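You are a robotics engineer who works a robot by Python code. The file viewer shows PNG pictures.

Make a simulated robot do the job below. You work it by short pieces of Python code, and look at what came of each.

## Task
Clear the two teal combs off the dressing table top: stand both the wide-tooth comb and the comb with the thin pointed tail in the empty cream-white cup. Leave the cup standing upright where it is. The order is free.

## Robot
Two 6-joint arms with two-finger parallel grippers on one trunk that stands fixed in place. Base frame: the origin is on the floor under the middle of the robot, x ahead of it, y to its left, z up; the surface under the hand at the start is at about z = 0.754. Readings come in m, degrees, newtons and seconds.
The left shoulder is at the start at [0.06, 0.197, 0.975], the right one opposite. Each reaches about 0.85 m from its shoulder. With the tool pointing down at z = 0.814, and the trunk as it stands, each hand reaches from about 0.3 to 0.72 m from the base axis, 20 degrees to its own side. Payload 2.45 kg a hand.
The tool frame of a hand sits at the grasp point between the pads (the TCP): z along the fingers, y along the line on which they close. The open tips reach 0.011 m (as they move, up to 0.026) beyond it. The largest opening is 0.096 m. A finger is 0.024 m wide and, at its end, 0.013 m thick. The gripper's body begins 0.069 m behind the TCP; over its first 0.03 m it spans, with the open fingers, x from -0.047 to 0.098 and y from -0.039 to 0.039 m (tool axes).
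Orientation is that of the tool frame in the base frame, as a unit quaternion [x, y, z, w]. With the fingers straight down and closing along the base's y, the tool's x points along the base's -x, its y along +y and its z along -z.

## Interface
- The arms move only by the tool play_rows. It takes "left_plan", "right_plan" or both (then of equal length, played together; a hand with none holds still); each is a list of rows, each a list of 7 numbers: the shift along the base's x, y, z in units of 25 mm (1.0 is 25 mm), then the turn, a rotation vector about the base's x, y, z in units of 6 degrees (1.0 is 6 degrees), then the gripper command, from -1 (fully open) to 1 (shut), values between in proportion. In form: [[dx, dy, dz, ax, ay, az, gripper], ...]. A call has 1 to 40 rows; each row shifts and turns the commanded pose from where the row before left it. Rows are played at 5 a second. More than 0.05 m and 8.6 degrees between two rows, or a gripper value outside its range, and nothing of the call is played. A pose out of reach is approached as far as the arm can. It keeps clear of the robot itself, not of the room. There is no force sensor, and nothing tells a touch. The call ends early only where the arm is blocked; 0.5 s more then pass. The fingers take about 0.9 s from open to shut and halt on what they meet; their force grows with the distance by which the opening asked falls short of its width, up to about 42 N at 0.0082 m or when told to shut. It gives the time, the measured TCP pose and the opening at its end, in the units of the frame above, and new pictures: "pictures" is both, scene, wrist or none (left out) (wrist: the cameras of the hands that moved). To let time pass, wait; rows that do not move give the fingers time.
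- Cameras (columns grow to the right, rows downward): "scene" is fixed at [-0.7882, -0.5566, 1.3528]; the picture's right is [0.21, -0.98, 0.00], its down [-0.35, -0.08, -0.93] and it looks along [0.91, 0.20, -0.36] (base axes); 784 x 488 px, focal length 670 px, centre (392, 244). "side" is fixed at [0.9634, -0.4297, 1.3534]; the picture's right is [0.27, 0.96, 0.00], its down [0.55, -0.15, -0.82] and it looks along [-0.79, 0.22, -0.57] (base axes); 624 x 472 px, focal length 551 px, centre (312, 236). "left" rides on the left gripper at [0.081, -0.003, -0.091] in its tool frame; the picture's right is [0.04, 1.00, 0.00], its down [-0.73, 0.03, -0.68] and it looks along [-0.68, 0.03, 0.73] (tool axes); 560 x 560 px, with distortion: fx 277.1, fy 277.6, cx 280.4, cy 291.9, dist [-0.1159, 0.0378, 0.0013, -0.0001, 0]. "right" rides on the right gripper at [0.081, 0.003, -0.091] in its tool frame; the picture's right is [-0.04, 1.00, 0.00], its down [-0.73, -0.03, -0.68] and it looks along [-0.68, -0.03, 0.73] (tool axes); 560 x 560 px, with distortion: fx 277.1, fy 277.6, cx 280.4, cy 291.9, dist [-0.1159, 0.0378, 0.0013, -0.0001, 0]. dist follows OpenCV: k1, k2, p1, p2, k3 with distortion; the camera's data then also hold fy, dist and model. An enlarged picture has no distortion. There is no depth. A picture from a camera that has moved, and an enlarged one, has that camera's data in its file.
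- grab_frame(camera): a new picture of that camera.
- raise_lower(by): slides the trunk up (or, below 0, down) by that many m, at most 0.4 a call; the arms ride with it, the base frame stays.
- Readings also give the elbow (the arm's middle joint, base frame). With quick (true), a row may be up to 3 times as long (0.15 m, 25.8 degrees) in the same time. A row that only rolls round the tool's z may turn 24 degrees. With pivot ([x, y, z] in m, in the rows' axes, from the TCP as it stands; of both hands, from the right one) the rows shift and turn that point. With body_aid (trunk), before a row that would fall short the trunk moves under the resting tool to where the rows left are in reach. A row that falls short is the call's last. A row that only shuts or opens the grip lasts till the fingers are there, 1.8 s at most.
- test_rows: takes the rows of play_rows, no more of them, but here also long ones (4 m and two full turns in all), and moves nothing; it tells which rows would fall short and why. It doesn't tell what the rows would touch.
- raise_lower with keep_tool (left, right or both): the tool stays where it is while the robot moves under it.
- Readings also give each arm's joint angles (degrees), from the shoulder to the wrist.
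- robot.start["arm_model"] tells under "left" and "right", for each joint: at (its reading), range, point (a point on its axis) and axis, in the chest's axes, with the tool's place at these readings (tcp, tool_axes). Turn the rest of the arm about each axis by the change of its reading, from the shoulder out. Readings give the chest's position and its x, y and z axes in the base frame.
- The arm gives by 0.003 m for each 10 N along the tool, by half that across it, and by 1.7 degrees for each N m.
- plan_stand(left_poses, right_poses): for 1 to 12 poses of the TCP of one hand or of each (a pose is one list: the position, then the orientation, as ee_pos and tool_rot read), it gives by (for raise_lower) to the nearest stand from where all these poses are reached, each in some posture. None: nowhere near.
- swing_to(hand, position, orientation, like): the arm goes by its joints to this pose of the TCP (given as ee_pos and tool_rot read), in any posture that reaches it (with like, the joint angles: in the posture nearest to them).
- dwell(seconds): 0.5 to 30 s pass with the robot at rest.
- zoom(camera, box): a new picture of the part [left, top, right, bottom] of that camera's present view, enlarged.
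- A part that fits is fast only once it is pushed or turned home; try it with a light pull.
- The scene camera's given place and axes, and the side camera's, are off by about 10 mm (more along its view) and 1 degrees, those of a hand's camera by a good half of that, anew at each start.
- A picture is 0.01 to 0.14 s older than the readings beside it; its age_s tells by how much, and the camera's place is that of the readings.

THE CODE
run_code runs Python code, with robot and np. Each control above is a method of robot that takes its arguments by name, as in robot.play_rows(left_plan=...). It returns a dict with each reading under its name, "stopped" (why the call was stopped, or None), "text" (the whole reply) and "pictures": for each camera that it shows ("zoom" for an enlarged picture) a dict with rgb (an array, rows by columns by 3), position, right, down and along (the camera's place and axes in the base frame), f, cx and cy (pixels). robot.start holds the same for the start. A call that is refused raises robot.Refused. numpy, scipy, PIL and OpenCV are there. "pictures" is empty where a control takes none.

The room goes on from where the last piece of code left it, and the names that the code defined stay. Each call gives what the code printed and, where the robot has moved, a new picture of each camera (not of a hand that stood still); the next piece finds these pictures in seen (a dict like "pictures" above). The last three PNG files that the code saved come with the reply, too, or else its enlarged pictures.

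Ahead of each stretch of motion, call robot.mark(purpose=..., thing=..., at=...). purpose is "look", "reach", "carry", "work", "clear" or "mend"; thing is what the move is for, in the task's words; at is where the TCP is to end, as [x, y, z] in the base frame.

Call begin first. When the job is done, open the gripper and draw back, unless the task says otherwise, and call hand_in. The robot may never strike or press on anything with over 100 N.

Request:
begin()

```text
The code runs in /workdir/runs/start0.
time: 0.0
left_ee_pos: [0.4674, -0.0297, 1.0921]
left_tool_rot: [-0.001, 1.0, 0.001, 0.002]
left_opening: 0.0961
left_joint angles: [-39.0, 38.4, 0.0, 58.3, -15.6, 96.0, 39.2]
left_elbow: [0.2423, 0.1407, 1.2524]
right_ee_pos: [0.3413, -0.5245, 1.0792]
right_tool_rot: [0.0, 1.0, -0.001, 0.0]
right_opening: 0.0958
right_joint angles: [34.7, 5.7, 0.0, 73.0, -16.4, 89.5, -36.3]
right_elbow: [0.1143, -0.3454, 1.2699]
trunk travel left (down, up): [-0.45, 0.14]
chest position: [0.0005, 0.0, 0.9723]
chest axes: [[1.0, 0.0, -0.0005], [0.0, 1.0, 0.0], [0.0005, 0.0, 1.0]]
at 0 s; pictures: scene, right, left, side
```

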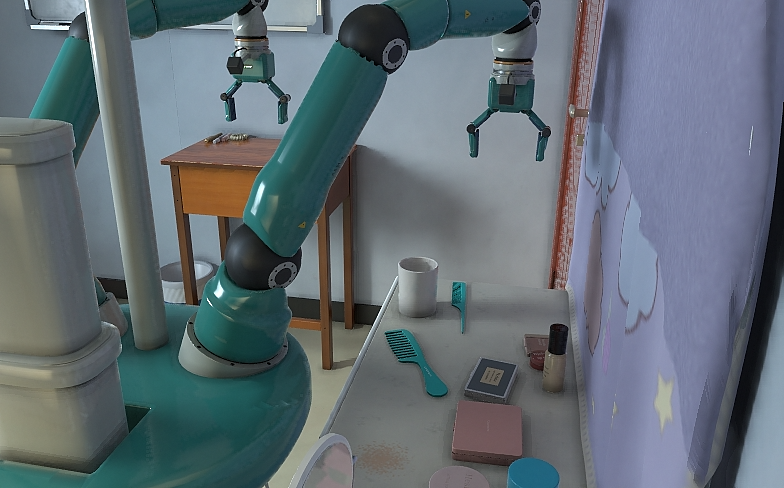

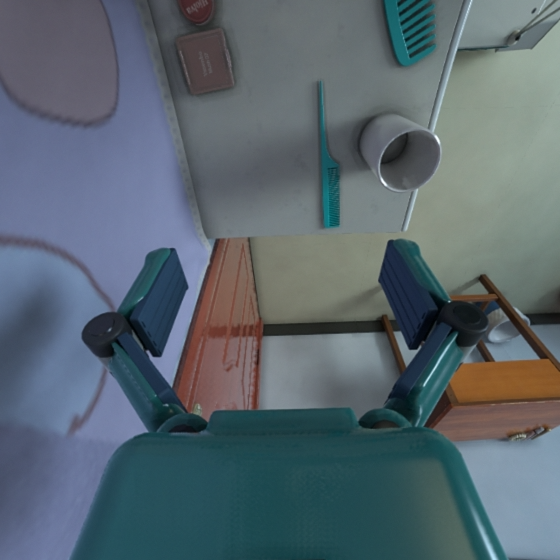

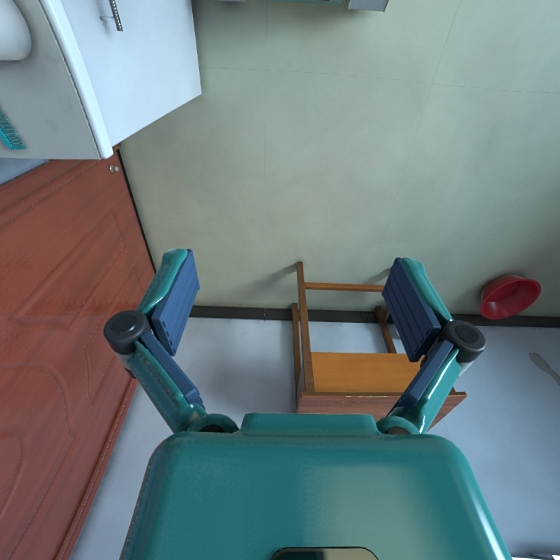

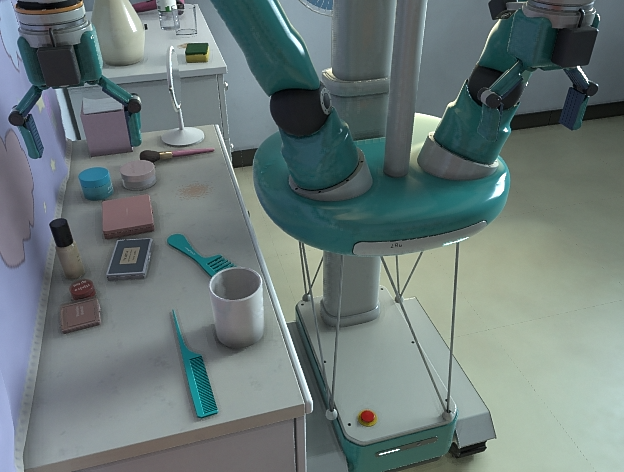

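```python
import json
print(robot.start.keys())
print(json.dumps(robot.start["arm_model"], default=str)[:3000])
for k,v in robot.start["pictures"].items():
    print(k, {a:(b if a!='rgb' else b.shape) for a,b in v.items()})
z1=robot.zoom(camera="side", box=[140,210,300,430])
z2=robot.zoom(camera="scene", box=[360,240,520,410])
z3=robot.zoom(camera="right", box=[270,0,490,240])
for z in (z1,z2,z3):
    print({a:(b if a!='rgb' else b.shape) for a,b in z['pictures']['zoom'].items()})
```

```text
dict_keys(['stopped', 'text', 'time', 'left_ee_pos', 'left_tool_rot', 'left_opening', 'left_joint angles', 'left_elbow', 'right_ee_pos', 'right_tool_rot', 'right_opening', 'right_joint angles', 'right_elbow', 'trunk travel left (down, up)', 'chest position', 'chest axes', 'pictures', 'arm_model'])
{"left": {"at": [-39.0, 38.42, 0.0, 58.28, -15.6, 95.95, 39.17], "range": [[-129.0, 129.0], [-84.0, 118.0], [0.0, 0.0], [2.0, 147.0], [-164.0, 164.0], [-115.0, 115.0], [-172.0, 172.0]], "point": [[0.0596, 0.143, -0.147], [0.0595, 0.1972, 0.0015], [0.108, 0.1873, 0.0889], [0.2427, 0.1402, 0.2782], [0.3163, 0.0926, 0.3218], [0.466, -0.029, 0.3422], [0.4661, -0.029, 0.2722]], "axis": [[-0.0005, 0.3429, 0.9394], [0.6295, 0.73, -0.2662], [0.0, 0.0, 0.0], [0.6295, 0.73, -0.2662], [-0.7718, 0.6271, -0.1052], [0.6305, 0.7762, 0.0012], [-0.0019, 0.0, 1.0]], "slides": [false, false, false, false, false, false, false], "tcp": [0.4664, -0.029, 0.1206], "tool_axes": [[-1.0, -0.0013, -0.0019], [-0.0013, 1.0, 0.0], [0.0019, 0.0, -1.0]]}, "right": {"at": [34.74, 5.68, 0.0, 73.04, -16.36, 89.55, -36.3], "range": [[-129.0, 129.0], [-84.0, 118.0], [0.0, 0.0], [2.0, 147.0], [-164.0, 164.0], [-115.0, 115.0], [-172.0, 172.0]], "point": [[0.0596, -0.1429, -0.147], [0.0595, -0.1972, 0.0015], [0.0676, -0.2367, 0.0935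], [0.1156, -0.3468, 0.2978], [0.1835, -0.4091, 0.3312], [0.3397, -0.5239, 0.3298], [0.3398, -0.5239, 0.2598]], "axis": [[0.0005, 0.3429, -0.9394], [0.5697, 0.7719, 0.282], [0.0, 0.0, 0.0], [0.5697, 0.7719, 0.282], [0.8059, -0.592, -0.0074], [0.5921, 0.8059, 0.0005], [0.0006, 0.0001, -1.0]], "slides": [false, false, false, false, false, false, false], "tcp": [0.3399, -0.5239, 0.1082], "tool_axes": [[-1.0, 0.0001, -0.0006], [0.0001, 1.0, 0.0001], [0.0006, 0.0001, -1.0]]}}
scene {'position': array([-0.7882, -0.5566,  1.3528]), 'right': array([ 0.2134, -0.977 ,  0.    ]), 'down': array([-0.3516, -0.0768, -0.933 ]), 'along': array([ 0.9115,  0.1991, -0.3599]), 'f': 670.4, 'cx': 392.0, 'cy': 244.0, 'age_s': 0.101, 'rgb': (488, 784, 3)}
right {'position': array([ 0.2588, -0.5192,  1.1701]), 'right': array([ 4.020e-02,  9.992e-01, -7.000e-04]), 'down': array([ 0.734 , -0.0291,  0.6785]), 'along': array([ 0.678 , -0.0278, -0.7345]), 'f': 277.1, 'cx': 280.4, 'cy': 291.9, 'fy': 277.6, 'dist': array([-1.159e-01,  3.780e-02,  1.300e-03, -1.000e-04,  0.000e+00]), 'model': 'radial', 'age_s': 0.102, 'rgb': (560, 560, 3)}
left {'position': array([ 0.3868, -0.0321,  1.1822]), 'right': array([-3.950e-02,  9.992e-01,  4.000e-04]), 'down': array([0.7325, 0.0286, 0.6802]), 'along': array([ 0.6796,  0.0271, -0.7331]), 'f': 277.1, 'cx': 280.4, 'cy': 291.9, 'fy': 277.6, 'dist': array([-1.159e-01,  3.780e-02,  1.300e-03, -1.000e-04,  0.000e+00]), 'model': 'radial', 'age_s': 0.08, 'rgb': (560, 560, 3)}
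side {'position': array([ 0.9634, -0.4297,  1.3534]), 'right': array([0.2651, 0.9642, 0.    ]), 'down': array([ 0.5525, -0.1519, -0.8195]), 'along': array([-0.7902,  0.2173, -0.573 ]), 'f': 551.0, 'cx': 312.0, 'cy': 236.0, 'age_s': 0.091, 'rgb': (472, 624, 3)}
{'position': array([ 0.9634, -0.4297,  1.3534]), 'right': array([0.2651, 0.9642, 0.    ]), 'down': array([ 0.5525, -0.1519, -0.8195]), 'along': array([-0.7902,  0.2173, -0.573 ]), 'f': 1182.2, 'cx': 509.4, 'cy': 55.8, 'age_s': 0.091, 'rgb': (472, 624, 3)}
{'position': array([-0.7882, -0.5566,  1.3528]), 'right': array([ 0.2134, -0.977 ,  0.    ]), 'down': array([-0.3516, -0.0768, -0.933 ]), 'along': array([ 0.9115,  0.1991, -0.3599]), 'f': 1924.4, 'cx': 254.2, 'cy': 11.5, 'age_s': 0.101, 'rgb': (488, 784, 3)}
{'position': array([ 0.2588, -0.5192,  1.1701]), 'right': array([ 4.020e-02,  9.992e-01, -7.000e-04]), 'down': array([ 0.734 , -0.0291,  0.6785]), 'along': array([ 0.678 , -0.0278, -0.7345]), 'f': 576.1, 'cx': 53.5, 'cy': 668.2, 'age_s': 0.102, 'rgb': (560, 560, 3)}
at 0 s; pictures: 002_zoom.png, 003_zoom.png, 004_zoom.png
```

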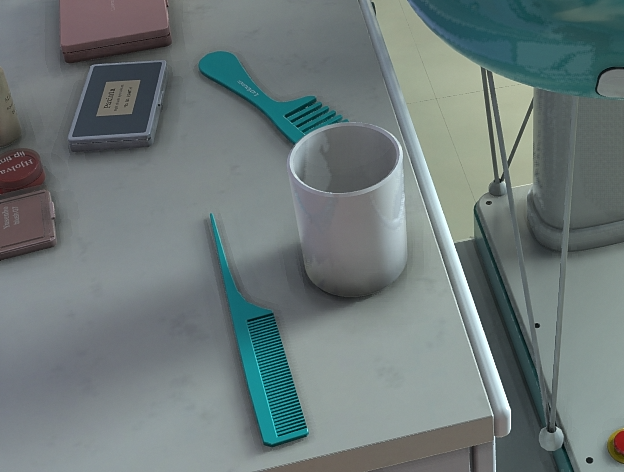

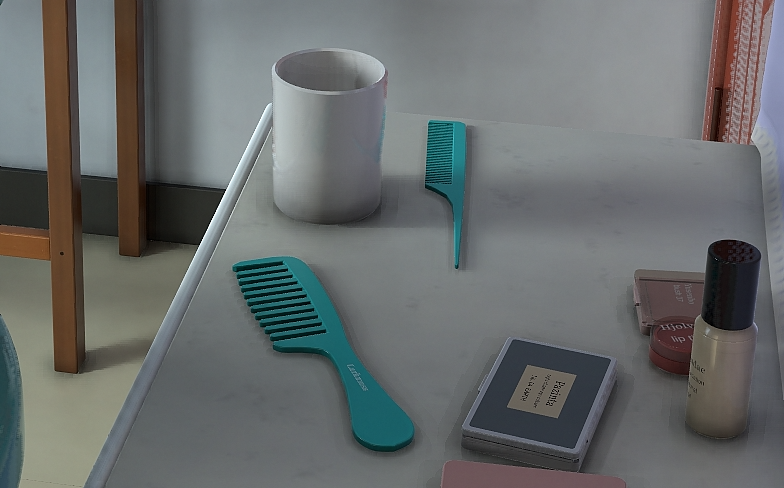

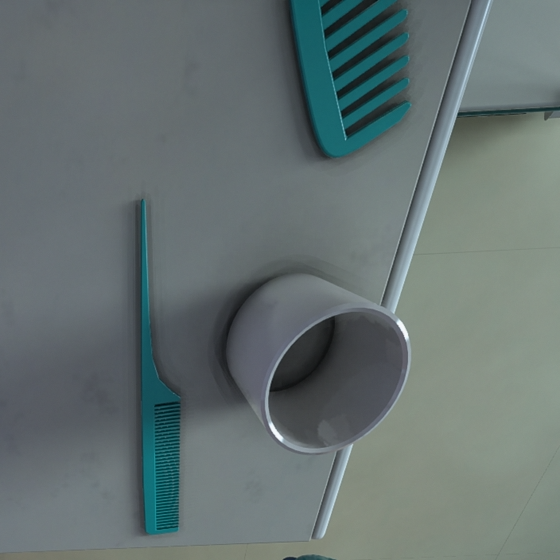

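```python
import cv2
from PIL import Image
from scipy.spatial.transform import Rotation as R
def ray(p,u,v):
    if 'dist' in p and p['dist'] is not None and np.any(p['dist']):
        K=np.array([[p['f'],0,p['cx']],[0,p.get('fy',p['f']),p['cy']],[0,0,1]])
        x,y=cv2.undistortPointsIter(np.array([[[u,v]]],float),K,np.array(p['dist']),None,None,(3,100,1e-9))[0,0]
    else:
        x=(u-p['cx'])/p['f']; y=(v-p['cy'])/p.get('fy',p['f'])
    d=x*np.array(p['right'])+y*np.array(p['down'])+np.array(p['along'])
    return np.array(p['position']),d/np.linalg.norm(d)
def onz(p,u,v,z):
    o,d=ray(p,u,v); return o+d*(z-o[2])/d[2]
def proj(p,X):
    X=np.atleast_2d(X)-np.array(p['position'])
    c=np.stack([X@p['right'],X@p['down'],X@p['along']],1)
    K=np.array([[p['f'],0,p['cx']],[0,p.get('fy',p['f']),p['cy']],[0,0,1]])
    d=np.array(p['dist']) if 'dist' in p and p['dist'] is not None else np.zeros(5)
    return cv2.projectPoints(c,np.zeros(3),np.zeros(3),K,d)[0][:,0]
def tri(*obs):
    A=np.zeros((3,3));b=np.zeros(3)
    for p,u,v in obs:
        o,d=ray(p,u,v);M=np.eye(3)-np.outer(d,d);A+=M;b+=M@o
    X=np.linalg.solve(A,b)
    res=[np.linalg.norm(np.cross(X-ray(p,u,v)[0],ray(p,u,v)[1])) for p,u,v in obs]
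    return X,np.round(res,4)
np.set_printoptions(precision=4,suppress=True)
S=z1['pictures']['zoom'];C=z2['pictures']['zoom'];W=z3['pictures']['zoom']
pts={'tail tip':((212,213),(457,268),(143,199)),
'tail end spine':((265,445),(465,123),(147,534)),
'tail end teeth':((307,433),(429,121),(178,532)),
'tail shoulder':((272,312),(426,186),(181,397))}
for k,(a,b,c) in pts.items():
    print(k,tri((S,*a),(C,*b),(W,*c)),onz(S,*a,.758),onz(C,*b,.758),onz(W,*c,.758))
print('cup rim',tri((S,346,158),(C,330,69),(W,338,380)))
print('wide handle end',tri((S,204,55),(C,388,446)),onz(S,204,55,.758),onz(C,388,446,.758))
print('wide tooth end',tri((W,411,105),(C,233,266)),onz(W,411,105,.758),onz(C,233,266,.758))
print('wide spine end',tri((W,332,156),(C,293,257)),onz(W,332,156,.758),onz(C,293,257,.758))
za=robot.zoom(camera="side", box=[150,220,250,295])
zb=robot.zoom(camera="scene", box=[360,322,480,402])
zc=robot.zoom(camera="right", box=[350,100,450,200])
```

```text
tail tip (array([ 0.2863, -0.4644,  0.7651]), array([0.0047, 0.0119, 0.0072])) [ 0.2794 -0.4694  0.758 ] [ 0.3014 -0.4511  0.758 ] [ 0.2865 -0.4708  0.758 ]
tail end spine (array([ 0.497 , -0.4467,  0.7655]), array([0.0062, 0.0143, 0.0093])) [ 0.4949 -0.4523  0.758 ] [ 0.5258 -0.4307  0.758 ] [ 0.4959 -0.454   0.758 ]
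tail end teeth (array([ 0.4955, -0.4215,  0.7654]), array([0.0061, 0.0152, 0.0098])) [ 0.493 -0.427  0.758] [ 0.5237 -0.404   0.758 ] [ 0.4951 -0.4294  0.758 ]
tail shoulder (array([ 0.3927, -0.4316,  0.7648]), array([0.0058, 0.0134, 0.0081])) [ 0.3893 -0.437   0.758 ] [ 0.4143 -0.4162  0.758 ] [ 0.3923 -0.4383  0.758 ]
cup rim (array([ 0.3585, -0.3697,  0.8571]), array([0.0058, 0.0144, 0.009 ]))
wide handle end (array([ 0.0812, -0.451 ,  0.767 ]), array([0.0112, 0.0112])) [ 0.0699 -0.4627  0.758 ] [ 0.0947 -0.4379  0.758 ]
wide tooth end (array([ 0.2547, -0.3259,  0.7637]), array([0.0118, 0.0118])) [ 0.2545 -0.3363  0.758 ] [ 0.2735 -0.3108  0.758 ]
wide spine end (array([ 0.2725, -0.3612,  0.7655]), array([0.0118, 0.0118])) [ 0.2726 -0.371   0.758 ] [ 0.2935 -0.346   0.758 ]
at 0 s; pictures: 005_zoom.png, 006_zoom.png, 007_zoom.png
```

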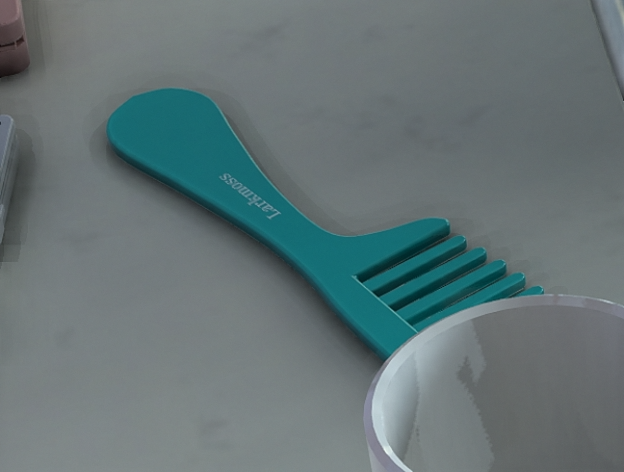

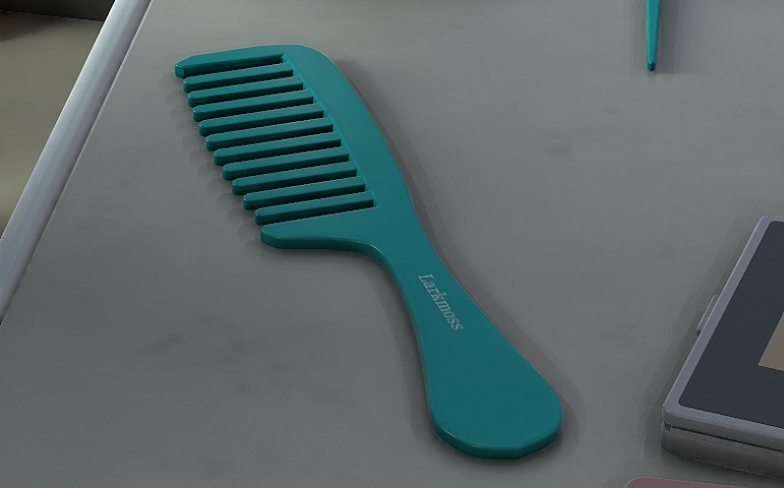

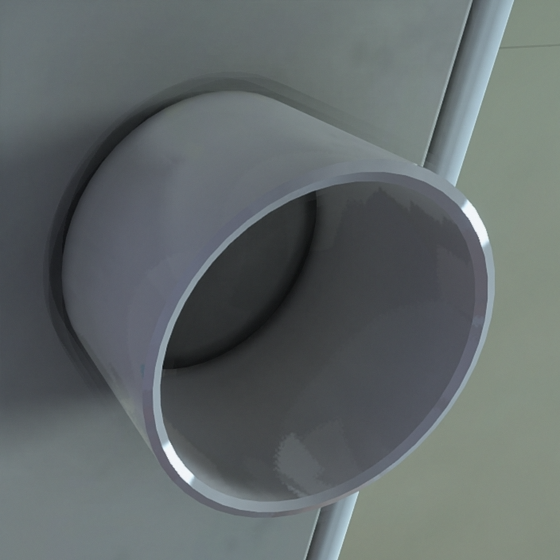

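```python
from scipy.optimize import least_squares
AM=robot.start['arm_model']['right']
q0=np.array(AM['at']);PT=np.array(AM['point']);AX=np.array(AM['axis']);RNG=np.array(AM['range'])
CH=np.array(robot.start['chest position']);CA=np.array(robot.start['chest axes']).T
def fk(q,full=False):
    Rm=np.eye(3);t=np.zeros(3);P=[]
    for i in range(7):
        P.append(CH+CA@(Rm@PT[i]+t))
        if i==2: continue
        a=AX[i]/np.linalg.norm(AX[i]);Ri=R.from_rotvec(a*np.radians(q[i]-q0[i])).as_matrix()
        t=Rm@(PT[i]-Ri@PT[i])+t;Rm=Rm@Ri
    p=CH+CA@(Rm@np.array(AM['tcp'])+t);Ro=CA@Rm@np.array(AM['tool_axes']).T
    return (p,Ro,np.array(P)) if full else (p,Ro)
IDX=[0,1,3,4,5,6]
def ik(p,Ro,qi):
    def f(x):
        q=np.zeros(7);q[IDX]=x;a,b=fk(q)
        return np.r_[(a-p)*5,R.from_matrix(b@Ro.T).as_rotvec()]
    s=least_squares(f,np.array(qi)[IDX]);q=np.zeros(7);q[IDX]=s.x
    return q,np.linalg.norm(s.fun)
def ori(head,pitch,roll=0):
    # head: azimuth of tool x when pointing down; pitch: 0 = down, 90 = horizontal toward head; roll about tool z
    B=np.array([[1,0,0],[0,-1,0],[0,0,-1.]])
    return R.from_euler('z',head,degrees=True).as_matrix()@R.from_euler('y',-pitch,degrees=True).as_matrix()@B@R.from_euler('z',roll,degrees=True).as_matrix()
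print(fk(q0), ori(180,0), ori(0,90))
W0=robot.start['pictures']['right'];S0=robot.start['pictures']['side'];C0=robot.start['pictures']['scene']
print('back edge',onz(W0,205,235,.754),onz(W0,145,0,.754),onz(S0,25,470,.754),onz(S0,70,150,.754))
print('front edge',onz(W0,403,230,.754),onz(W0,465,0,.754))
print('bottle',onz(S0,74,274,.754),onz(C0,553,388,.754), tri((S0,59,222),(C0,558,326)))
Zc=zc['pictures']['zoom']
rimW=[(143,405),(160,320),(205,245),(270,197),(350,172),(420,168),(470,198),(494,265),(482,345),(440,420),(375,482),(300,513),(230,510),(170,470)]
rimS=[(288,163),(300,140),(330,125),(360,123),(390,133),(404,153),(395,176),(365,191),(335,195),(303,186)]
def cres(x,p,pp):
    return [np.hypot(*(onz(p,u,v,x[2])[:2]-x[:2]))-x[3] for u,v in pp]
s=least_squares(lambda x:cres(x,Zc,rimW)+cres(x,S,rimS),[.358,-.375,.857,.04]);print('rim',s.x,np.std(s.fun))
for z in (.85,.855,.86):
    s=least_squares(lambda x:cres(np.r_[x[:2],z,x[2]],Zc,rimW),[.358,-.375,.04]);s2=least_squares(lambda x:cres(np.r_[x[:2],z,x[2]],S,rimS),[.358,-.375,.04]);print(z,s.x,s2.x)
def path_ik(poses,qi):
    out=[]
    for p,Ro in poses:
        qi,e=ik(np.array(p),Ro,qi);out.append(qi);P=fk(qi,True)[2]
        print(np.round(p,3),np.round(qi[IDX]),round(e,4),'elbow',np.round(P[3],2),'wrist',np.round(P[5],2))
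    return out
print('tail')
lin=lambda a,b,s:np.array(a)*(1-s)+np.array(b)*s
poses=[(lin([.341,-.5245,1.079],[.45,-.446,.9],s),ori(180-174*s,0)) for s in np.linspace(0,1,5)]+[([.45,-.446,.78],ori(6,0)),([.45,-.446,.9],ori(6,0))]
poses+=[(lin([.45,-.446,.9],[.38,-.37,1.03],s),ori(6+24*s,75*s)) for s in np.linspace(.2,1,5)]+[([.38,-.37,.91],ori(30,75)),([.33,-.40,.92],ori(30,75))]
poses+=[(lin([.33,-.40,.92],[.2,-.38,.86],s),ori(30,75*(1-s))) for s in np.linspace(.25,1,4)]+[([.2,-.38,.78],ori(26,0))]
qs=path_ik(poses,q0)
```

```text
(array([ 0.3405, -0.5239,  1.0803]), array([[-1.    ,  0.0001,  0.0001],
       [ 0.0001,  1.    ,  0.0001],
       [-0.0001,  0.0001, -1.    ]])) [[-1.  0.  0.]
 [ 0.  1.  0.]
 [ 0.  0. -1.]] [[ 0.  0.  1.]
 [ 0. -1.  0.]
 [ 1.  0. -0.]]
back edge [ 0.5032 -0.6606  0.754 ] [ 0.2055 -0.6645  0.754 ] [ 0.512  -0.6571  0.754 ] [-0.3737 -0.6754  0.754 ]
front edge [ 0.5053 -0.3165  0.754 ] [ 0.2203 -0.3177  0.754 ]
bottle [ 0.1383 -0.6293  0.754 ] [ 0.16   -0.6122  0.754 ] (array([ 0.1547, -0.6165,  0.8697]), array([0.0068, 0.0068]))
rim [ 0.3584 -0.377   0.8534  0.0367] 0.0017774381113125196
0.85 [ 0.3598 -0.3774  0.0366] [ 0.3537 -0.374   0.0377]
0.855 [ 0.3583 -0.3796  0.036 ] [ 0.3598 -0.3746  0.0373]
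0.86 [ 0.3567 -0.3818  0.0354] [ 0.3658 -0.3751  0.0369]
tail
[ 0.341 -0.524  1.079] [ 35.   6.  73. -16.  89. -36.] 0.0 elbow [ 0.12 -0.35  1.27] wrist [ 0.34 -0.52  1.3 ]
[ 0.368 -0.505  1.034] [ 32.   8.  81. -17.  81.  13.] 0.0 elbow [ 0.13 -0.35  1.27] wrist [ 0.37 -0.5   1.26]
[ 0.396 -0.485  0.99 ] [ 29.  11.  86. -18.  73.  61.] 0.0 elbow [ 0.15 -0.35  1.26] wrist [ 0.4  -0.49  1.21]
[ 0.423 -0.466  0.945] [ 27.  15.  90. -19.  67. 110.] 0.0 elbow [ 0.17 -0.36  1.25] wrist [ 0.42 -0.47  1.17]
[ 0.45  -0.446  0.9  ] [ 25.  21.  91. -21.  61. 158.] 0.0 elbow [ 0.2  -0.36  1.23] wrist [ 0.45 -0.45  1.12]
[ 0.45  -0.446  0.78 ] [ 30.  32.  98. -26.  43. 162.] 0.0 elbow [ 0.24 -0.39  1.19] wrist [ 0.45 -0.45  1.  ]
[ 0.45  -0.446  0.9  ] [ 25.  21.  91. -21.  61. 158.] 0.0 elbow [ 0.2  -0.36  1.23] wrist [ 0.45 -0.45  1.12]
[ 0.436 -0.431  0.926] [ 28.   9. 105. -11.  45. 144.] 0.0 elbow [ 0.14 -0.35  1.26] wrist [ 0.38 -0.44  1.14]
[ 0.422 -0.416  0.952] [ 34.   0. 115.  13.  36. 116.] 0.0 elbow [ 0.09 -0.33  1.28] wrist [ 0.32 -0.45  1.14]
[ 0.408 -0.4    0.978] [ 43.  -5. 122.  45.  39.  79.] 0.0 elbow [ 0.06 -0.32  1.29] wrist [ 0.26 -0.45  1.13]
[ 0.394 -0.385  1.004] [ 52.  -7. 127.  65.  53.  54.] 0.0 elbow [ 0.06 -0.31  1.29] wrist [ 0.22 -0.47  1.11]
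[ 0.38 -0.37  1.03] [ 59.  -5. 130.  74.  71.  41.] 0.0 elbow [ 0.06 -0.32  1.29] wrist [ 0.19 -0.48  1.09]
[ 0.38 -0.37  0.91] [ 63.  15. 134.  80.  68.  15.] 0.0 elbow [ 0.11 -0.4   1.23] wrist [ 0.19 -0.48  0.97]
[ 0.33 -0.4   0.92] [ 74.  12. 132.  70.  75.  18.] 0.0 elbow [ 0.09 -0.4   1.24] wrist [ 0.14 -0.51  0.98]
[ 0.298 -0.395  0.905] [ 73.   1. 135.  59.  60.  29.] 0.0 elbow [ 0.07 -0.35  1.27] wrist [ 0.14 -0.49  1.03]
[ 0.265 -0.39   0.89 ] [ 67.  -7. 138.  44.  45.  46.] 0.0 elbow [ 0.06 -0.31  1.29] wrist [ 0.15 -0.46  1.07]
[ 0.233 -0.385  0.875] [ 57. -13. 142.  14.  34.  79.] 0.0 elbow [ 0.04 -0.28  1.3 ] wrist [ 0.17 -0.42  1.08]
[ 0.2  -0.38  0.86] [ 44. -12. 146. -26.  35. 126.] 0.0 elbow [ 0.03 -0.29  1.3 ] wrist [ 0.2  -0.38  1.08]
[ 0.2  -0.38  0.78] [ 49.   4. 150. -53.  16. 155.] 0.0 elbow [ 0.1  -0.35  1.27] wrist [ 0.2  -0.38  1.  ]
at 0 s; pictures: none, as the robot has not moved
```

```python
g1=robot.zoom(camera="scene", box=[440,20,580,170])
g2=robot.zoom(camera="side", box=[0,0,170,170])
g3=robot.zoom(camera="side", box=[460,0,624,140])
print(onz(S0,254,180,.83), onz(C0,311,400,.83))
```

```text
[ 0.029  -0.2894  0.83  ] [-0.0598 -0.2854  0.83  ]
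at 0 s; pictures: 008_zoom.png, 009_zoom.png, 010_zoom.png
```

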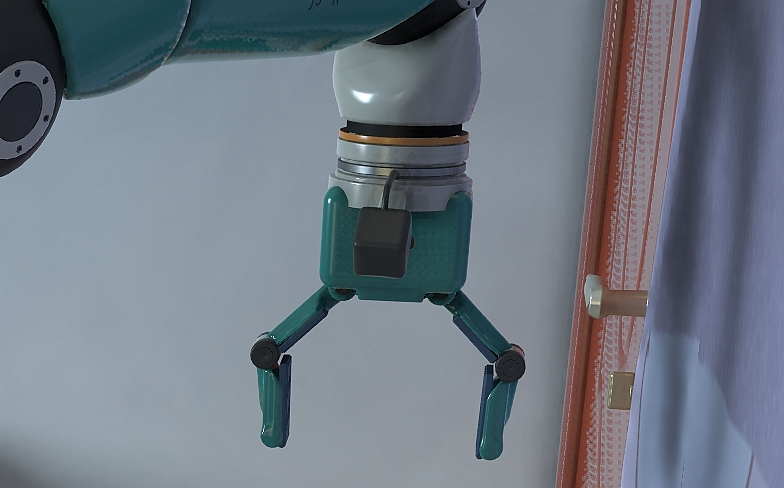

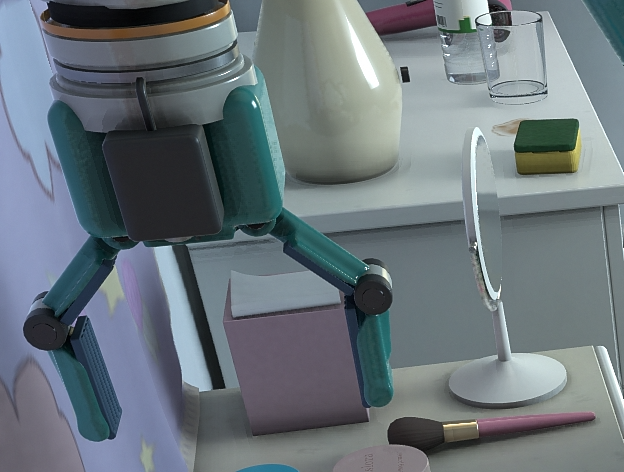

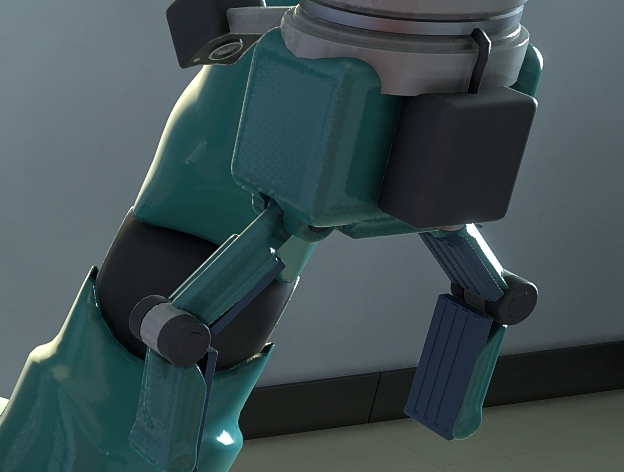

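```python
def rect(p,z,c,head,half=(0.14,0.07),res=0.0003):
    h=np.array([np.cos(np.radians(head)),np.sin(np.radians(head)),0]);l=np.array([-h[1],h[0],0])
    a=np.arange(-half[0],half[0],res);b=np.arange(half[1],-half[1],-res)
    A,B=np.meshgrid(a,b);X=np.array([c[0],c[1],z])+A[...,None]*h+B[...,None]*l
    uv=proj(p,X.reshape(-1,3)).reshape(A.shape+(2,)).astype(np.float32)
    im=cv2.remap(np.ascontiguousarray(p['rgb']),uv[...,0]-.5,uv[...,1]-.5,cv2.INTER_CUBIC)
    ov=im.copy()
    for k in range(-30,31):
        x=int(round((k*.01+half[0])/res));y=int(round((half[1]-k*.01)/res))
        col=(255,255,0) if k==0 else ((255,120,120) if k%5==0 else (255,255,255))
        cv2.line(ov,(x,0),(x,im.shape[0]),col,1);cv2.line(ov,(0,y),(im.shape[1],y),col,1)
    return cv2.addWeighted(im,.75,ov,.25,0)
def adjust(p,x):
    q=dict(p);Rm=R.from_rotvec(x[3:6]).as_matrix()
    q['position']=np.array(p['position'])+x[:3]
    for k in('right','down','along'):q[k]=Rm@np.array(p[k])
    return q
# align the scene camera with the side and wrist cameras
ref=[((onz(S,*a,.758)+onz(W,*c,.758))/2,b) for a,b,c in pts.values()]
ref+=[(onz(W,411,105,.758),(233,266)),(onz(W,332,156,.758),(293,257)),(np.array([.3584,-.377,.8534]),(330,69))]
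s=least_squares(lambda x:np.r_[np.concatenate([(proj(adjust(C,x),X)[0]-b)/2 for X,b in ref]),x[:3]/.01,x[3:]/.017],np.zeros(6));xc=s.x;print(xc,s.fun[:14])
Za=za['pictures']['zoom'];Zb=zb['pictures']['zoom']
Image.fromarray(np.vstack([rect(adjust(Zb,xc),.760,(.18,-.40),25),rect(Za,.760,(.18,-.40),25),rect(W0,.760,(.18,-.40),25)])).save('r1.png')
CH0=CH.copy()
for dz in (0,-.06,-.1):
    CH=CH0+[0,0,dz];print(dz)
    path_ik([([.215,-.38,.88],ori(25,0)),([.215,-.38,.78],ori(25,0)),([.27,-.38,.95],ori(25,35)),([.35,-.38,1.03],ori(28,80)),([.36,-.38,.91],ori(28,80)),([.31,-.41,.92],ori(28,80)),([.45,-.446,.78],ori(6,0))],[44,-12,0,146,-26,35,126])
CH=CH0.copy()
```

```text
[ 0.0118 -0.0071 -0.0042 -0.0075  0.0088 -0.0063] [-1.3373 -0.3296 -0.4734  0.4547  0.2709  0.256  -0.7778 -0.1912  0.8999
  0.1797  1.037   0.7017  0.4331 -1.0192]
0
[ 0.215 -0.38   0.88 ] [ 40. -13. 142. -24.  41. 132.] 0.0 elbow [ 0.03 -0.29  1.3 ] wrist [ 0.21 -0.38  1.1 ]
[ 0.215 -0.38   0.78 ] [ 46.   6. 149. -52.  18. 157.] 0.0 elbow [ 0.11 -0.36  1.27] wrist [ 0.21 -0.38  1.  ]
[ 0.27 -0.38  0.95] [ 61. -19. 136.  34.  49.  69.] 0.0 elbow [ 0.02 -0.25  1.3 ] wrist [ 0.15 -0.43  1.13]
[ 0.35 -0.38  1.03] [ 68.  -4. 133.  75.  79.  34.] 0.0 elbow [ 0.06 -0.32  1.29] wrist [ 0.16 -0.48  1.07]
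[ 0.36 -0.38  0.91] [ 69.  17. 135.  79.  74.  10.] 0.0 elbow [ 0.11 -0.42  1.22] wrist [ 0.17 -0.48  0.95]
[ 0.31 -0.41  0.92] [ 79.  15. 132.  69.  81.  14.] 0.0 elbow [ 0.08 -0.42  1.23] wrist [ 0.12 -0.51  0.96]
[ 0.45  -0.446  0.78 ] [ 30.  32.  98. 154. -43. -18.] 0.0 elbow [ 0.24 -0.39  1.19] wrist [ 0.45 -0.45  1.  ]
-0.06
[ 0.215 -0.38   0.88 ] [ 35. -21. 135. -20.  55. 130.] 0.0 elbow [-0.01 -0.26  1.24] wrist [ 0.21 -0.38  1.1 ]
[ 0.215 -0.38   0.78 ] [ 42.  -7. 146. -30.  31. 137.] 0.0 elbow [ 0.06 -0.31  1.23] wrist [ 0.21 -0.38  1.  ]
[ 0.27 -0.38  0.95] [ 57. -25. 129.  29.  59.  81.] 0.0 elbow [ 0.   -0.22  1.24] wrist [ 0.15 -0.43  1.13]
[ 0.35 -0.38  1.03] [ 66. -12. 128.  73.  81.  47.] 0.0 elbow [ 0.04 -0.28  1.24] wrist [ 0.16 -0.48  1.07]
[ 0.36 -0.38  0.91] [ 67.   6. 135.  77.  76.  22.] 0.0 elbow [ 0.09 -0.37  1.2 ] wrist [ 0.17 -0.48  0.95]
[ 0.31 -0.41  0.92] [ 78.   5. 131.  69.  84.  24.] 0.0 elbow [ 0.07 -0.37  1.2 ] wrist [ 0.12 -0.51  0.96]
[ 0.45  -0.446  0.78 ] [ 28.  26.  95. 157. -51. -20.] 0.0 elbow [ 0.22 -0.37  1.15] wrist [ 0.45 -0.45  1.  ]
-0.1
[ 0.215 -0.38   0.88 ] [ 31. -24. 130. -19.  65. 131.] 0.0 elbow [-0.03 -0.26  1.19] wrist [ 0.21 -0.38  1.1 ]
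[ 0.215 -0.38   0.78 ] [ 40. -13. 142. -24.  41. 132.] 0.0 elbow [ 0.03 -0.29  1.2 ] wrist [ 0.21 -0.38  1.  ]
[ 0.27 -0.38  0.95] [ 55. -28. 123.  26.  65.  88.] 0.0 elbow [-0.01 -0.21  1.2 ] wrist [ 0.15 -0.43  1.13]
[ 0.35 -0.38  1.03] [ 64. -16. 123.  73.  82.  56.] 0.0 elbow [ 0.03 -0.26  1.2 ] wrist [ 0.16 -0.48  1.07]
[ 0.36 -0.38  0.91] [ 66.  -1. 133.  76.  77.  30.] 0.0 elbow [ 0.07 -0.34  1.18] wrist [ 0.17 -0.48  0.95]
[ 0.31 -0.41  0.92] [ 78.  -1. 130.  68.  87.  32.] 0.0 elbow [ 0.07 -0.34  1.18] wrist [ 0.12 -0.51  0.96]
[ 0.45  -0.446  0.78 ] [ 26.  23.  93. -21.  57. 159.] 0.0 elbow [ 0.2  -0.36  1.13] wrist [ 0.45 -0.45  1.  ]
at 0 s; pictures: r1.png
```

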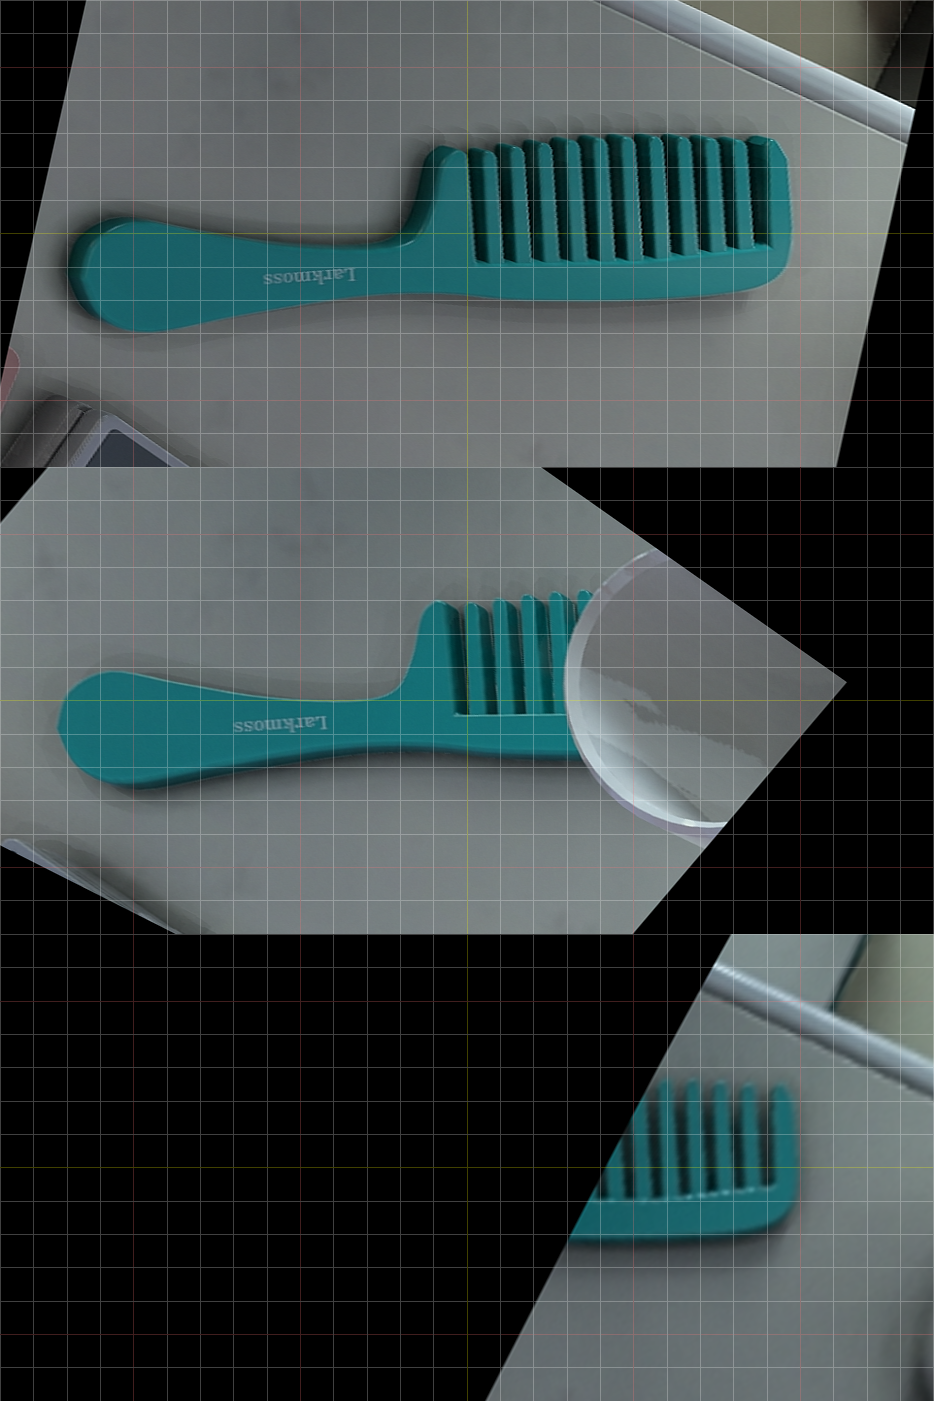

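```python
for z in (.74,.77,.80,.83): print(z,onz(S0,254,180,z),onz(S0,510,185,z),onz(S0,400,252,z))
print('rail outer',onz(W0,409,231,.754),onz(W0,472,0,.754),onz(S0,312,408,.754),onz(S0,221,125,.754))
from scipy.spatial.transform import Slerp
from scipy.interpolate import PchipInterpolator
def gcmd(w): return float(np.clip(1-2*w/.096,-1,1))
def pose_of(r): return np.array(r['right_ee_pos']),R.from_quat(r['right_tool_rot']).as_matrix()
def make_rows(way,vmax=.028,wmax=8.0,nmin=3):
    # way: list of [x,y,z,head,pitch,roll,opening]; a smooth path through them, eased at both ends
    way=np.array(way,float)
    d=[max(np.linalg.norm(b[:3]-a[:3])/vmax,np.degrees(R.from_matrix(ori(*b[3:6])@ori(*a[3:6]).T).magnitude())/wmax,1e-3) for a,b in zip(way[:-1],way[1:])]
    t=np.r_[0,np.cumsum(d)];f=PchipInterpolator(t,way)
    tt=np.linspace(0,t[-1],400);P=f(tt);Rs=R.from_matrix([ori(*p[3:6]) for p in P])
    ds=np.maximum(np.linalg.norm(np.diff(P[:,:3],axis=0),axis=1)/vmax,np.degrees((Rs[1:]*Rs[:-1].inv()).magnitude())/wmax)+1e-9
    s=np.r_[0,np.cumsum(ds)];n=nmin
    while True:
        v=np.minimum(1,np.minimum(np.arange(1,n+1)/2.5,np.arange(n,0,-1)/3.))
        if v.sum()>=s[-1]:break
        n+=1
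    Q=f(np.interp(np.r_[0,np.cumsum(v)]/v.sum()*s[-1],s,tt))
    rows=[]
    for a,b in zip(Q[:-1],Q[1:]):
        rows.append([*((b[:3]-a[:3])/.025),*(np.degrees(R.from_matrix(ori(*b[3:6])@ori(*a[3:6]).T).as_rotvec())/6),gcmd(b[6])])
    return [[float(x) for x in r] for r in rows],Q
def show(r):
    print({k:r[k] for k in ('stopped','time','right_ee_pos','right_tool_rot','right_opening','right_joint angles','right_elbow','chest position') if k in r})
print(robot.plan_stand(right_poses=[[.222,-.3725,.779,*R.from_matrix(ori(26.5,0)).as_quat()],[.36,-.38,.93,*R.from_matrix(ori(28,80)).as_quat()],[.45,-.446,.78,*R.from_matrix(ori(6,0)).as_quat()]])['text'])
rows,Q=make_rows([[.3413,-.5245,1.0792,180,0,0,.096],[.222,-.3725,.94,26.5,0,0,.068]]);print(len(rows))
print(robot.test_rows(right_plan=rows+[[0,0,-6.4,0,0,0,0]])['text'])
```

```text
0.74 [-0.1317 -0.2653  0.74  ] [0.0429 0.2833 0.74  ] [ 0.2112 -0.0526  0.74  ]
0.77 [-0.0781 -0.2733  0.77  ] [0.0879 0.2484 0.77  ] [ 0.248  -0.0711  0.77  ]
0.8 [-0.0246 -0.2814  0.8   ] [0.1329 0.2135 0.8   ] [ 0.2848 -0.0895  0.8   ]
0.83 [ 0.029  -0.2894  0.83  ] [0.1779 0.1787 0.83  ] [ 0.3216 -0.1079  0.83  ]
rail outer [ 0.5074 -0.3052  0.754 ] [ 0.2208 -0.3102  0.754 ] [ 0.5167 -0.3068  0.754 ] [-0.4256 -0.2994  0.754 ]
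by: -0.1
21
right hand would fall short: row 22 (row 22: joint 3 at its end (1 is at the shoulder); short by 0.04 m and 0.0 degrees; the last pose is in reach with the trunk moved by -0.05 m; with body_aid the robot looks for a place from which the rows are in reach)
at 0 s; pictures: scene, side
```

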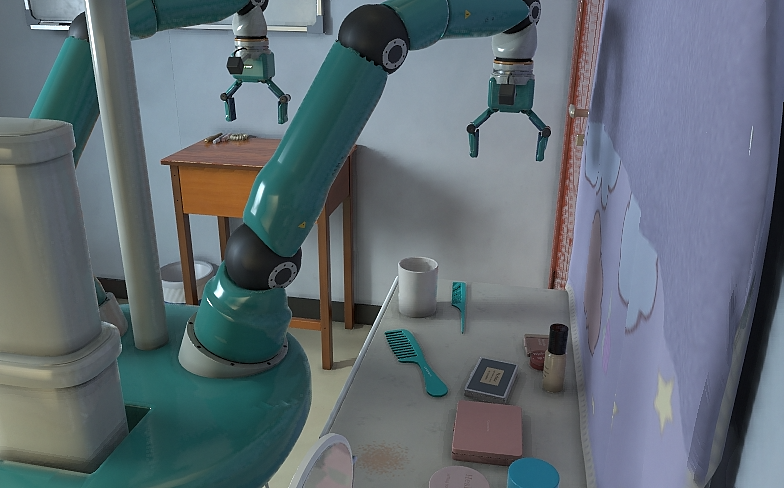

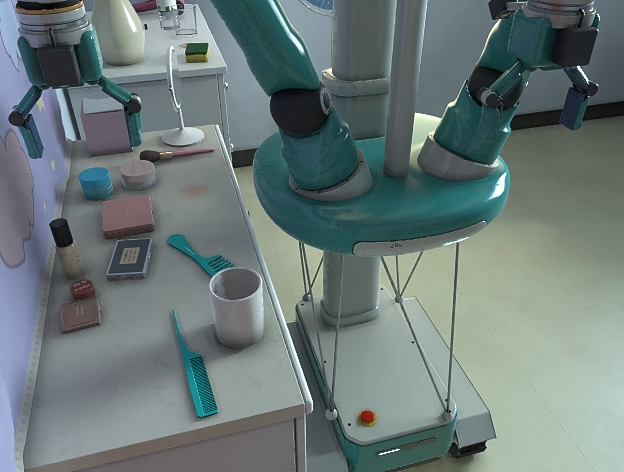

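```python
robot.mark(purpose="reach",thing="wide-tooth comb",at=[.222,-.3725,.85])
r=robot.raise_lower(by=-0.1);show(r)
p,Ro=pose_of(r)
rows,Q=make_rows([[*p,180,0,0,.096],[.262,-.425,.925,85,0,0,.08],[.222,-.3725,.85,26.5,0,0,.070]])
t=robot.test_rows(right_plan=rows);print(len(rows),t['text'])
if r['stopped'] is None and 'would fall short' not in t['text']:
    r=robot.play_rows(right_plan=rows,pictures="both");show(r)
    W1=r['pictures']['right'];r1=r
```

```text
{'stopped': None, 'time': 1.8, 'right_ee_pos': [0.3396, -0.5239, 0.9809], 'right_tool_rot': [0.0, 1.0, -0.001, 0.0], 'right_opening': 0.0958, 'right_joint angles': [34.9, 5.6, 0.0, 73.6, -16.3, 89.0, -36.3], 'right_elbow': [0.1185, -0.3462, 1.176], 'chest position': [0.0007, -0.0005, 0.8768]}
21 every row is in reach
{'stopped': None, 'time': 7.5, 'right_ee_pos': [0.2247, -0.3727, 0.8508], 'right_tool_rot': [0.973, 0.23, -0.001, -0.001], 'right_opening': 0.0704, 'right_joint angles': [30.8, -20.7, 0.0, 134.3, -20.5, 57.6, 132.3], 'right_elbow': [-0.0119, -0.2695, 1.1988], 'chest position': [0.0007, -0.0004, 0.8768]}
at 7 s; pictures: scene, right, left, side
```

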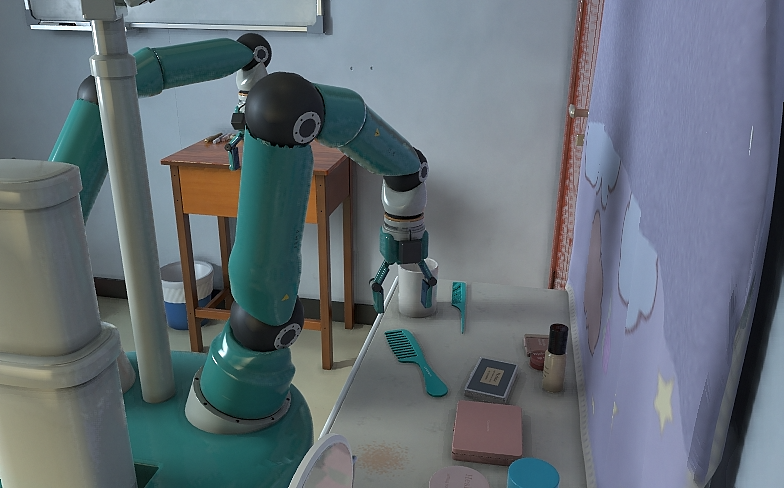

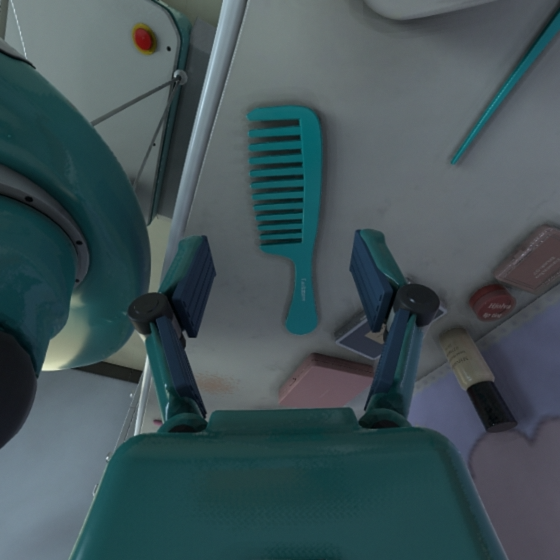

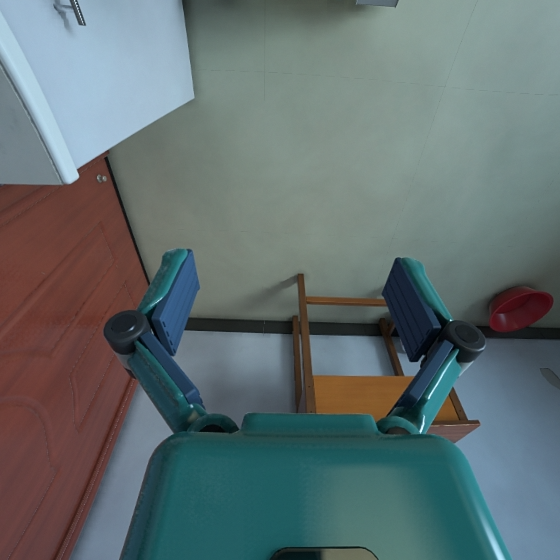

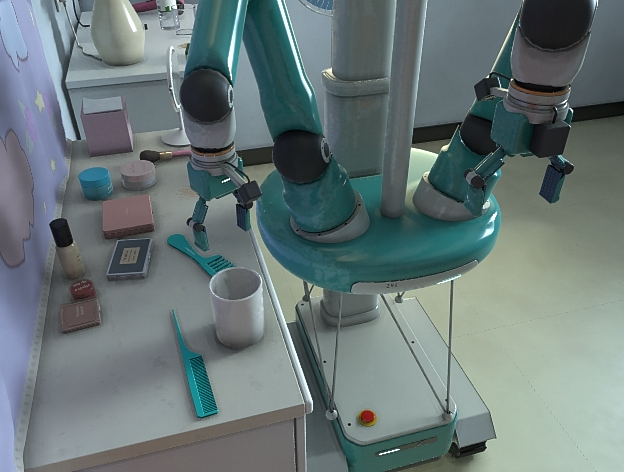

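```python
Z1=robot.zoom(camera="right",box=[160,85,420,345])['pictures']['zoom']
Z1b=robot.zoom(camera="right",box=[230,90,350,210])['pictures']['zoom']
Z1c=robot.zoom(camera="side",box=[165,170,285,290])['pictures']['zoom']
Image.fromarray(np.vstack([rect(Z1,.760,(.18,-.40),25),rect(W,.760,(.18,-.40),25)])).save('r1.png')
Image.fromarray(cv2.resize(Z1['rgb'],None,fx=2,fy=2,interpolation=cv2.INTER_CUBIC)).save('r2.png')
Image.fromarray(cv2.resize(Z1c['rgb'],None,fx=2,fy=2,interpolation=cv2.INTER_CUBIC)).save('r3.png')
print({a:b for a,b in Z1.items() if a!='rgb'})
print('tail tip',tri((W1,453,163),(W,143,199)),onz(W1,453,163,.757))
print('tooth',tri((W1,249,116),(W,411,105)))
print('inner corner',tri((W1,299,120),(W,345,139)))
```

```text
{'position': array([ 0.2973, -0.3382,  0.9404]), 'right': array([ 0.4116, -0.9114, -0.001 ]), 'down': array([-0.6672, -0.302 ,  0.6809]), 'along': array([-0.6209, -0.2796, -0.7324]), 'f': 551.1, 'cx': 258.5, 'cy': 448.7, 'age_s': 0.078}
tail tip (array([ 0.2908, -0.47  ,  0.7478]), array([0.0037, 0.0037])) [ 0.2946 -0.4642  0.757 ]
tooth (array([ 0.2572, -0.3321,  0.7453]), array([0.0031, 0.0031]))
inner corner (array([ 0.2686, -0.3621,  0.7452]), array([0.0023, 0.0023]))
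at 7 s; pictures: r1.png, r2.png, r3.png
```

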